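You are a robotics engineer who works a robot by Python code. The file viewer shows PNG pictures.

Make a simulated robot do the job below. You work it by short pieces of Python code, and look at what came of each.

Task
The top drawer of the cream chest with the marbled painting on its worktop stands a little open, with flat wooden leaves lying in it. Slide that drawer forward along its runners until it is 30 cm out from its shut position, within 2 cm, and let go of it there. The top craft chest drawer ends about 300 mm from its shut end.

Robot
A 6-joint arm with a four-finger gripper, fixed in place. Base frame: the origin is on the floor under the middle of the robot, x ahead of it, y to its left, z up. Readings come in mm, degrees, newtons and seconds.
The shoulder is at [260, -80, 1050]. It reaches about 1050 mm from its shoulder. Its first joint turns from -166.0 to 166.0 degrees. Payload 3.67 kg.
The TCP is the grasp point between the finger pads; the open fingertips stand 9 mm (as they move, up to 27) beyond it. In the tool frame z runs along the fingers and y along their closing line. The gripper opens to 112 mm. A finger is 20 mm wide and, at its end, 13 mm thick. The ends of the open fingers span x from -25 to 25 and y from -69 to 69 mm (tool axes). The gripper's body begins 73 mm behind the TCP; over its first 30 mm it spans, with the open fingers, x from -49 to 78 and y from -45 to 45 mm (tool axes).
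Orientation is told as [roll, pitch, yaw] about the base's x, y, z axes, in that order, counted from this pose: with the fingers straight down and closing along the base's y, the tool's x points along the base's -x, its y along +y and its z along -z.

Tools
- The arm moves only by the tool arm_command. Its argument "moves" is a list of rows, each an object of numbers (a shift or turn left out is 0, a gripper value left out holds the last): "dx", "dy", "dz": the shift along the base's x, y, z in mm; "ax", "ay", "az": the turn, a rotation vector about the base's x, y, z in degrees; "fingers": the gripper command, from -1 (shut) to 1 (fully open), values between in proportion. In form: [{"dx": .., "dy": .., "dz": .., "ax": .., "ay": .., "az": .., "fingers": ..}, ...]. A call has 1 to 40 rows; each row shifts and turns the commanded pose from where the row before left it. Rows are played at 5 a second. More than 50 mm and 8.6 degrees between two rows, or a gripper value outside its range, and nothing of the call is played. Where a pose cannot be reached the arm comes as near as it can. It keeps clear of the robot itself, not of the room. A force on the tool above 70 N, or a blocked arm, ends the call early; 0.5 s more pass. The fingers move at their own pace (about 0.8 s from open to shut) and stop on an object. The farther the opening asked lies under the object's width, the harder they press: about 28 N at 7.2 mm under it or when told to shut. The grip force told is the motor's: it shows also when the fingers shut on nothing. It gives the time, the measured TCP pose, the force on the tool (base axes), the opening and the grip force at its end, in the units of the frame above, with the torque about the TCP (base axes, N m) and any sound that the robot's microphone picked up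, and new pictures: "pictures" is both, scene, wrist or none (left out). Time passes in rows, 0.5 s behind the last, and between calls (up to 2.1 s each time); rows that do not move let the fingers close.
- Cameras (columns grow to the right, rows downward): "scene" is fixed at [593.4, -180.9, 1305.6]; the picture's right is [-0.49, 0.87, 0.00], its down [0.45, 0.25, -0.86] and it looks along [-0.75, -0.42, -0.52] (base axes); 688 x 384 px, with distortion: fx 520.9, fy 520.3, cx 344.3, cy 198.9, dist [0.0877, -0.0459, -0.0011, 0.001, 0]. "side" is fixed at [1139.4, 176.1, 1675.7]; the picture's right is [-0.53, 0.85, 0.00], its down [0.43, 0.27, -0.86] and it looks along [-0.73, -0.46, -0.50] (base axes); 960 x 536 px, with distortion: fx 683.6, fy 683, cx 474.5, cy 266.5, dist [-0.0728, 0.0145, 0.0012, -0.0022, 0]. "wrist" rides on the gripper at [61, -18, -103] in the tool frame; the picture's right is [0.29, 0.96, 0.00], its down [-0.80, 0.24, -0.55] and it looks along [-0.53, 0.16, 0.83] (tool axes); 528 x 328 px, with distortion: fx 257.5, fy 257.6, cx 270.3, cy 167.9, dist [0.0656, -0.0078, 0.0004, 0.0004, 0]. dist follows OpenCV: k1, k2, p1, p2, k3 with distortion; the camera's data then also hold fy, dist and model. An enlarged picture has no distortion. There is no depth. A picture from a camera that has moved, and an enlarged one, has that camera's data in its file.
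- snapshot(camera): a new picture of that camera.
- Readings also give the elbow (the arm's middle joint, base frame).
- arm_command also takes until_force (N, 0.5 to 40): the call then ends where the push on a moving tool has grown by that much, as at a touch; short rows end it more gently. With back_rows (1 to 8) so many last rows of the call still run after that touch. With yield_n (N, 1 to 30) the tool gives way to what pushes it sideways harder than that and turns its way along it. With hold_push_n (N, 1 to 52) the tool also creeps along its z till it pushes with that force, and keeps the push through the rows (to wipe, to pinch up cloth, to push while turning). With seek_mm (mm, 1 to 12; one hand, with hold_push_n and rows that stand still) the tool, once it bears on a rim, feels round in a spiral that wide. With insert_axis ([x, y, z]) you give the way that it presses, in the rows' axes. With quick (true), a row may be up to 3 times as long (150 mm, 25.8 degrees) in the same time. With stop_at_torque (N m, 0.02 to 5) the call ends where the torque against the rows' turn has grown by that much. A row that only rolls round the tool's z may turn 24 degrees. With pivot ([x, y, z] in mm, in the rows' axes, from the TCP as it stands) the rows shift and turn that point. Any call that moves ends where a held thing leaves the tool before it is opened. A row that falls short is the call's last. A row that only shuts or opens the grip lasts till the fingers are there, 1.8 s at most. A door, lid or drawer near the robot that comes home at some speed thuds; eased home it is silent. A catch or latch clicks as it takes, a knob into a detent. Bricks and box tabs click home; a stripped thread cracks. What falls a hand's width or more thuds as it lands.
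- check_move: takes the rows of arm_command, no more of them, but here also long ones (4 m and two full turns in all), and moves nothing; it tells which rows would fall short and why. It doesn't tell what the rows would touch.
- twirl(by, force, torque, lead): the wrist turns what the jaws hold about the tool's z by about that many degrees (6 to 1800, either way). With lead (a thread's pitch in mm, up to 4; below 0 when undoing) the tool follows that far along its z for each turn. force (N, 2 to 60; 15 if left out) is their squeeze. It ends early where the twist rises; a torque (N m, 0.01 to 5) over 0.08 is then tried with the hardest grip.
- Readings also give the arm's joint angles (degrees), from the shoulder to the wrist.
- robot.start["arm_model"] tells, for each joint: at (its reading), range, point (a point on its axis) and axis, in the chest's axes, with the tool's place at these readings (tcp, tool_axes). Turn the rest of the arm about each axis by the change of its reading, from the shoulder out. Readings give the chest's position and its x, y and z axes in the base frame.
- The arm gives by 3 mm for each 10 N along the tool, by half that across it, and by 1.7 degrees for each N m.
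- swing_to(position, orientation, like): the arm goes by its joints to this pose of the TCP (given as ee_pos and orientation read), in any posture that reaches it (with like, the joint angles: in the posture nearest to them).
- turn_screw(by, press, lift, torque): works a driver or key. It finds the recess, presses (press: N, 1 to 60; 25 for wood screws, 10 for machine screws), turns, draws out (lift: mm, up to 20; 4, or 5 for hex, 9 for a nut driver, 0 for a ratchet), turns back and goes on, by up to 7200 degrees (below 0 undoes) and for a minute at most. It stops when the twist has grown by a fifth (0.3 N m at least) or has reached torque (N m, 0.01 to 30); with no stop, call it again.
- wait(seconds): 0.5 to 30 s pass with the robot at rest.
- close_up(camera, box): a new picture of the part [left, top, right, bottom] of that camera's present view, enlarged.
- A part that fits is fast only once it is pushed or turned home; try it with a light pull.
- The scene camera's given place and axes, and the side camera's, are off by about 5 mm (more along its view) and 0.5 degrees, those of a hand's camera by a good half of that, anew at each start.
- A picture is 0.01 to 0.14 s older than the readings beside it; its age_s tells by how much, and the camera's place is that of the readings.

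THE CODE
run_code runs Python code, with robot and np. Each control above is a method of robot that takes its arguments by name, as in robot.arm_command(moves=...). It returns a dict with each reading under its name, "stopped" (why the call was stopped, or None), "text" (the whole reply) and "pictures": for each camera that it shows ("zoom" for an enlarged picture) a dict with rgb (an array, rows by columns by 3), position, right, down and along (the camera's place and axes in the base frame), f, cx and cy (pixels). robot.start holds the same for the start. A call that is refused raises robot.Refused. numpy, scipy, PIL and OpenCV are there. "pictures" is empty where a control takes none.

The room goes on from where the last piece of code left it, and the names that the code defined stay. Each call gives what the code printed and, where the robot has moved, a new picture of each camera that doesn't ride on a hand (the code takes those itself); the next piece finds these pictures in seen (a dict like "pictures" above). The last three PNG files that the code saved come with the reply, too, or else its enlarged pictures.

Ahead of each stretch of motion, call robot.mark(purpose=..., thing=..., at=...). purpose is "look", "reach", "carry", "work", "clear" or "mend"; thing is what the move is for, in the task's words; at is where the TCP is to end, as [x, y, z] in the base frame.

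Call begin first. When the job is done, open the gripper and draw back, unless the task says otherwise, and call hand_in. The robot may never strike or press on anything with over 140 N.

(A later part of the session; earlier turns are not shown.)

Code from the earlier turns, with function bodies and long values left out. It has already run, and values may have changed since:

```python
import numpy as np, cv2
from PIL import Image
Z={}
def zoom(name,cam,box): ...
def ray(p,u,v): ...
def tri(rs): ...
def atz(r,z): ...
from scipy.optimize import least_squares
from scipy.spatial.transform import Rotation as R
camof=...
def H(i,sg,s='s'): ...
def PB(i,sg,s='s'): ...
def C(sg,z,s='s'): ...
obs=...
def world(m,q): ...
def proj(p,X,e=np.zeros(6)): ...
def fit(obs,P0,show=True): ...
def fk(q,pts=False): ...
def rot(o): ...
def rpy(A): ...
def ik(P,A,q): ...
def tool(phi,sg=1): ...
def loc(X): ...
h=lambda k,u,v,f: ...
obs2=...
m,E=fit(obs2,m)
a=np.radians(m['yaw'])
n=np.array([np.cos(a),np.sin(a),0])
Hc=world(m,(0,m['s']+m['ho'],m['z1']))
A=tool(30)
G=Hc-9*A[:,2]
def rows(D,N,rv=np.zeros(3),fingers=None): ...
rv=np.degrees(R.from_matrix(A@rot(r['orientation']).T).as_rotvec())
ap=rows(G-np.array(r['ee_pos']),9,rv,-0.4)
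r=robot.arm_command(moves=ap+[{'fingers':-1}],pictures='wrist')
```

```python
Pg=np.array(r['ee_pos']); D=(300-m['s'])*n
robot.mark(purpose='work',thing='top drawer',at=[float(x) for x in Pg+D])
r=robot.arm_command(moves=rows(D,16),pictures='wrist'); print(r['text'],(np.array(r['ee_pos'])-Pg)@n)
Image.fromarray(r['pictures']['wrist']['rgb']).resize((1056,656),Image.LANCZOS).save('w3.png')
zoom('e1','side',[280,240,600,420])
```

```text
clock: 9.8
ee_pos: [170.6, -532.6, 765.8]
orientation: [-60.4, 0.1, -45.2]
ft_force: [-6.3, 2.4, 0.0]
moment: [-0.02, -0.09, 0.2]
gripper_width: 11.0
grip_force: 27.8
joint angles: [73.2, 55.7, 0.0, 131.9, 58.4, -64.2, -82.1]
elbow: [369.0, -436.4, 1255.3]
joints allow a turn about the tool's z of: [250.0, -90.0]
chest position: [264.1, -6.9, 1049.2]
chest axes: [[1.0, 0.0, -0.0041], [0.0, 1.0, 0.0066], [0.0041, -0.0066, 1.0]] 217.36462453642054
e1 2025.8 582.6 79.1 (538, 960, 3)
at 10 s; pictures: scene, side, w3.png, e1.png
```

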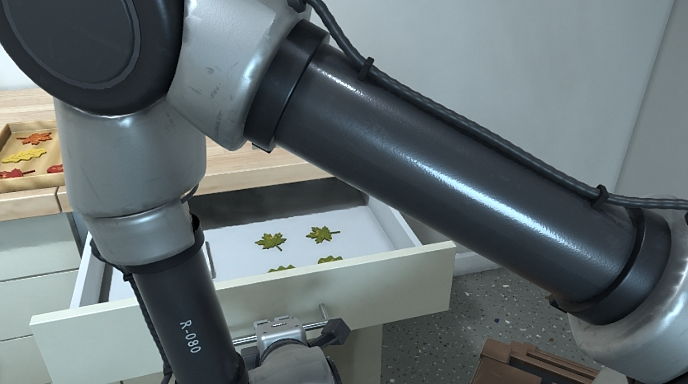

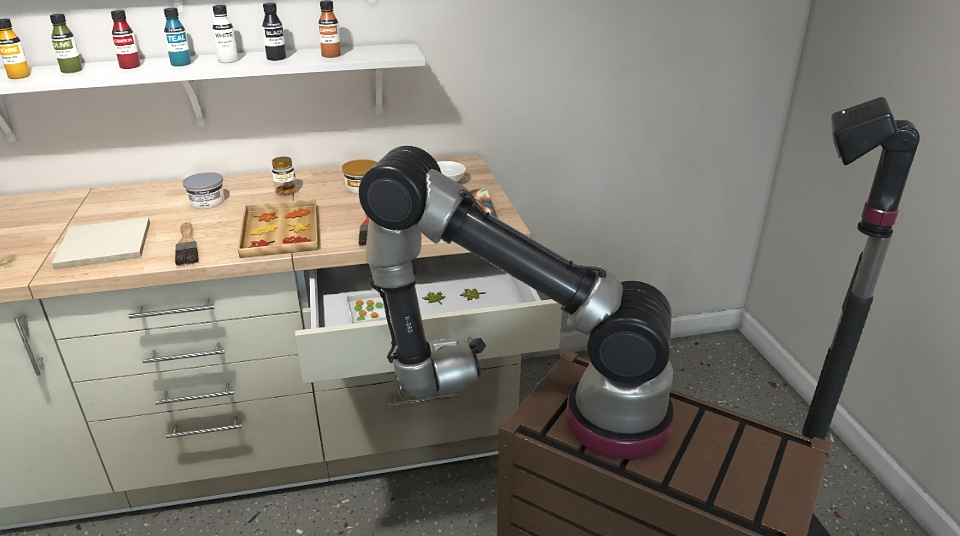

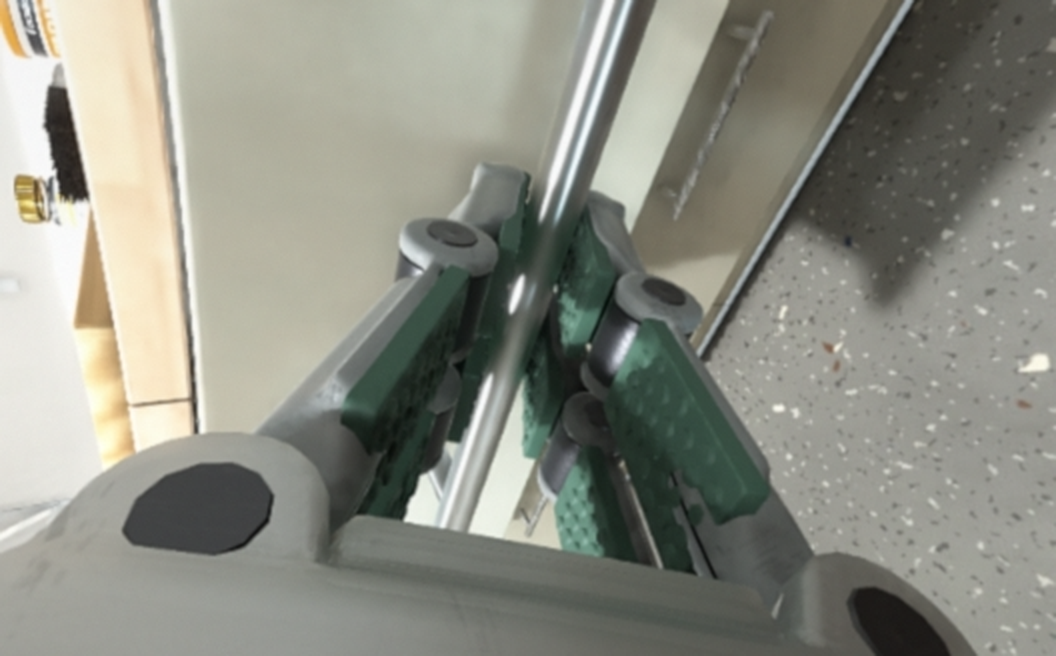

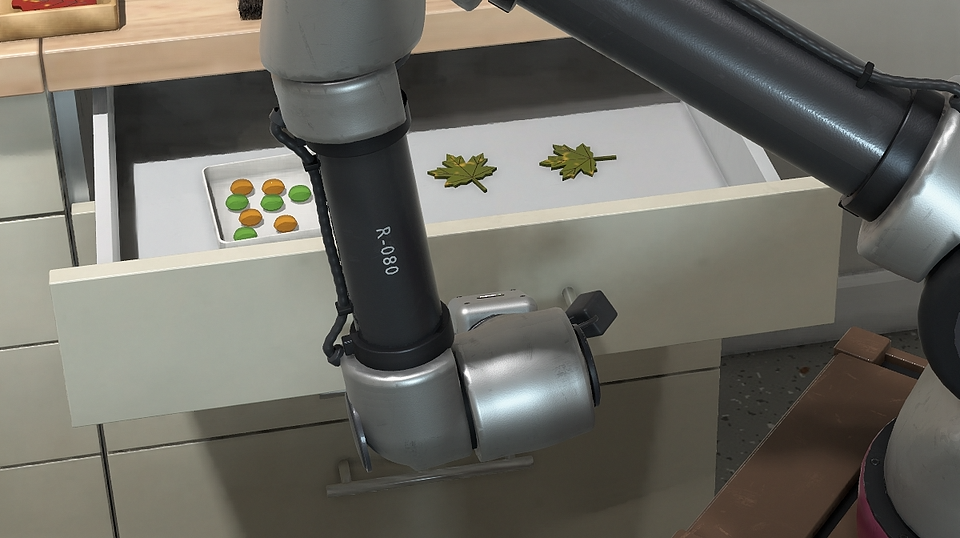

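```python
def opening(pts):
    for k,u,v,sg,z in pts:
        so=least_squares(lambda s:proj(Z[k],world(m,(sg*m['W'],s[0],m[z])),E[camof[k]])-[u,v],[300.])
        print(k,sg,z,so.x,so.fun)
camof['e1']='side'
opening([('e1',49,285,-1,'zt'),('e1',72,427,-1,'zb'),('e1',834,322,1,'zb')])
back=rows(-75*A[:,2]+np.array([0,0,5.]),6)
print(robot.check_move(moves=[{'fingers':-0.35}]+back)['text'])
```

```text
e1 -1 zt [299.7] [1.5 0. ]
e1 -1 zb [298.3] [ 1.3 -0. ]
e1 1 zb [297.] [ 0. -0.]
every row is in reach
at 10 s; pictures: scene, side
```

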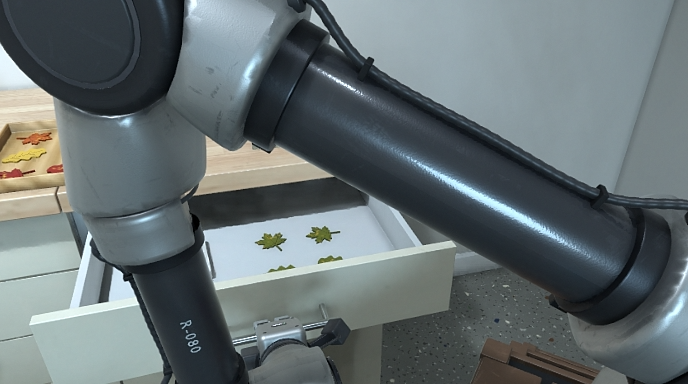

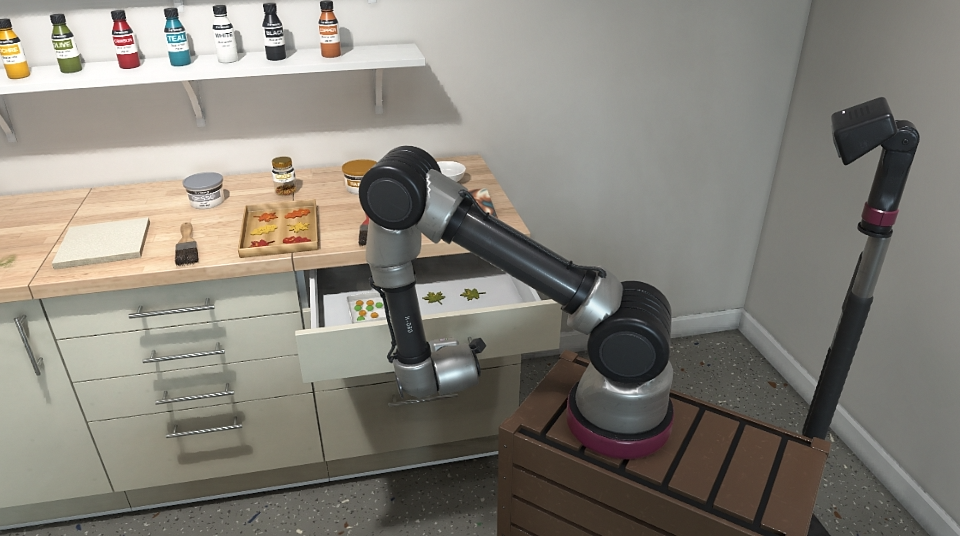

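```python
Db=-100*A[:,2]
back=rows(Db,8)
for b in back[3:]: b['fingers']=1
mv=[{'fingers':-0.4}]+back
ck=robot.check_move(moves=mv)['text']; print(ck)
if ck.startswith('every row'):
    robot.mark(purpose='clear',thing='handle of the top drawer',at=[float(x) for x in np.array(r['ee_pos'])+Db])
    r=robot.arm_command(moves=mv,pictures='wrist'); print(r['text'])
    Image.fromarray(r['pictures']['wrist']['rgb']).resize((1056,656),Image.LANCZOS).save('w4.png')
    zoom('e2','side',[280,240,600,420])
```

```text
every row is in reach
clock: 13.5
ee_pos: [233.7, -471.8, 815.5]
orientation: [-60.0, -0.1, -45.2]
ft_force: [0.4, -0.1, -0.2]
moment: [0.01, -0.02, 0.02]
gripper_width: 112.2
grip_force: 0.0
joint angles: [59.9, 47.6, 0.0, 140.0, 70.9, -62.3, -81.1]
elbow: [429.0, -372.5, 1305.7]
joints allow a turn about the tool's z of: [250.0, -90.0]
chest position: [264.7, -7.2, 1049.6]
chest axes: [[1.0, 0.0, -0.0043], [0.0, 1.0, 0.0063], [0.0043, -0.0063, 1.0]]
e2 2025.8 582.6 79.1 (538, 960, 3)
at 14 s; pictures: scene, side, w4.png, e2.png
```

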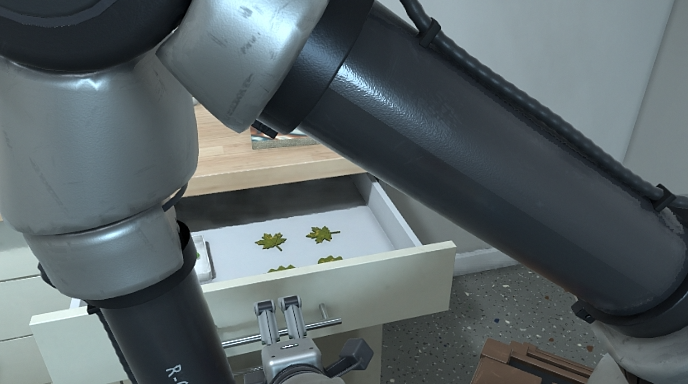

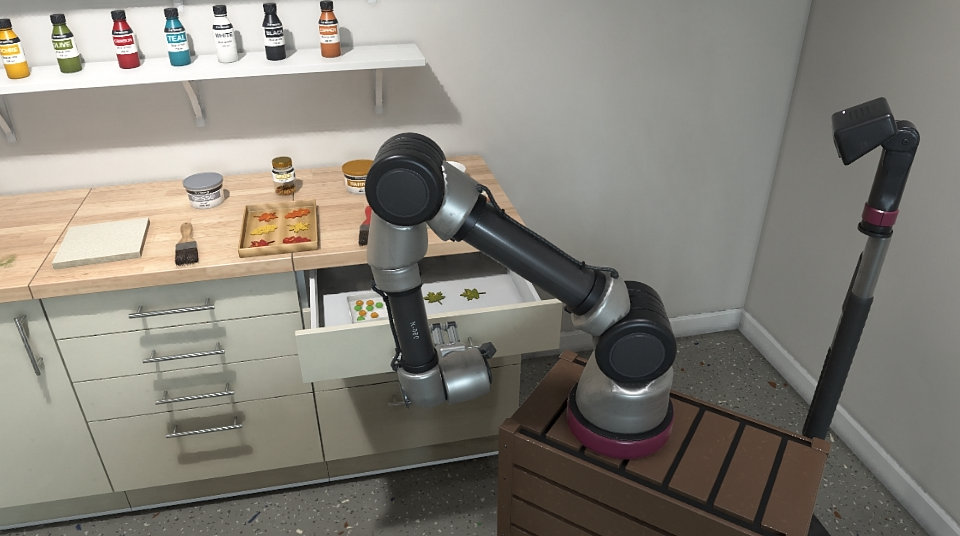

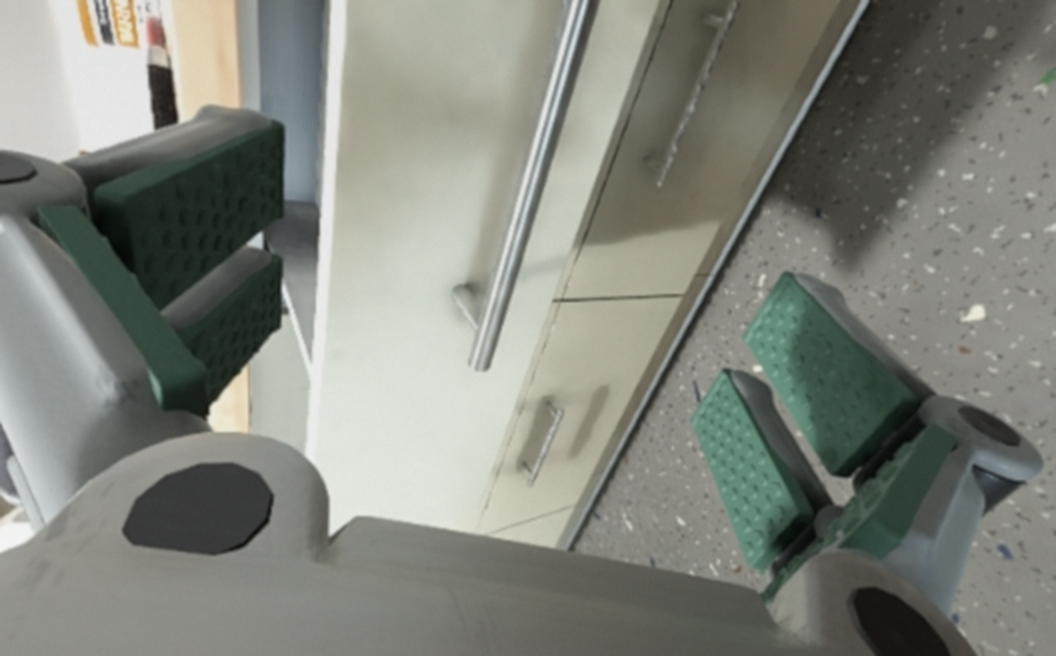

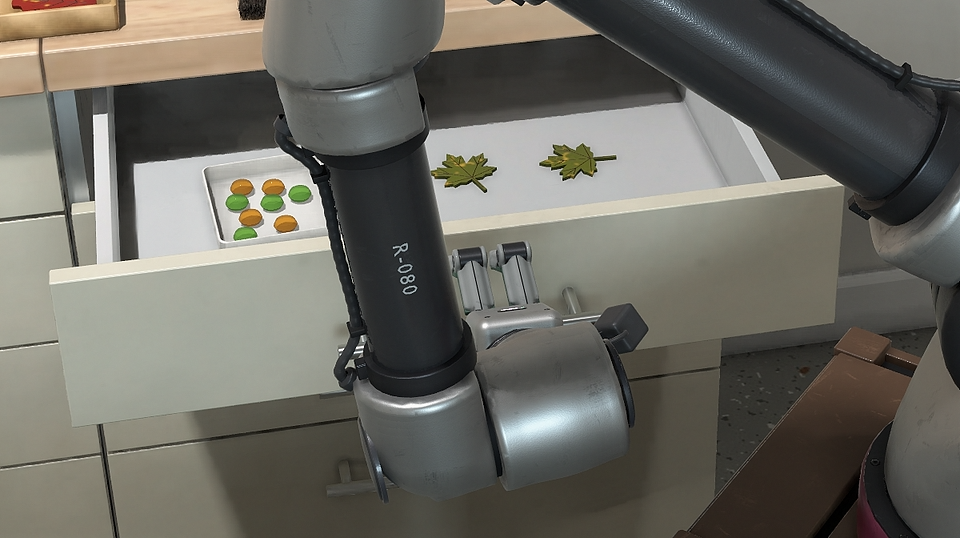

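Request:
hand_in()

```text
Handed in.
```

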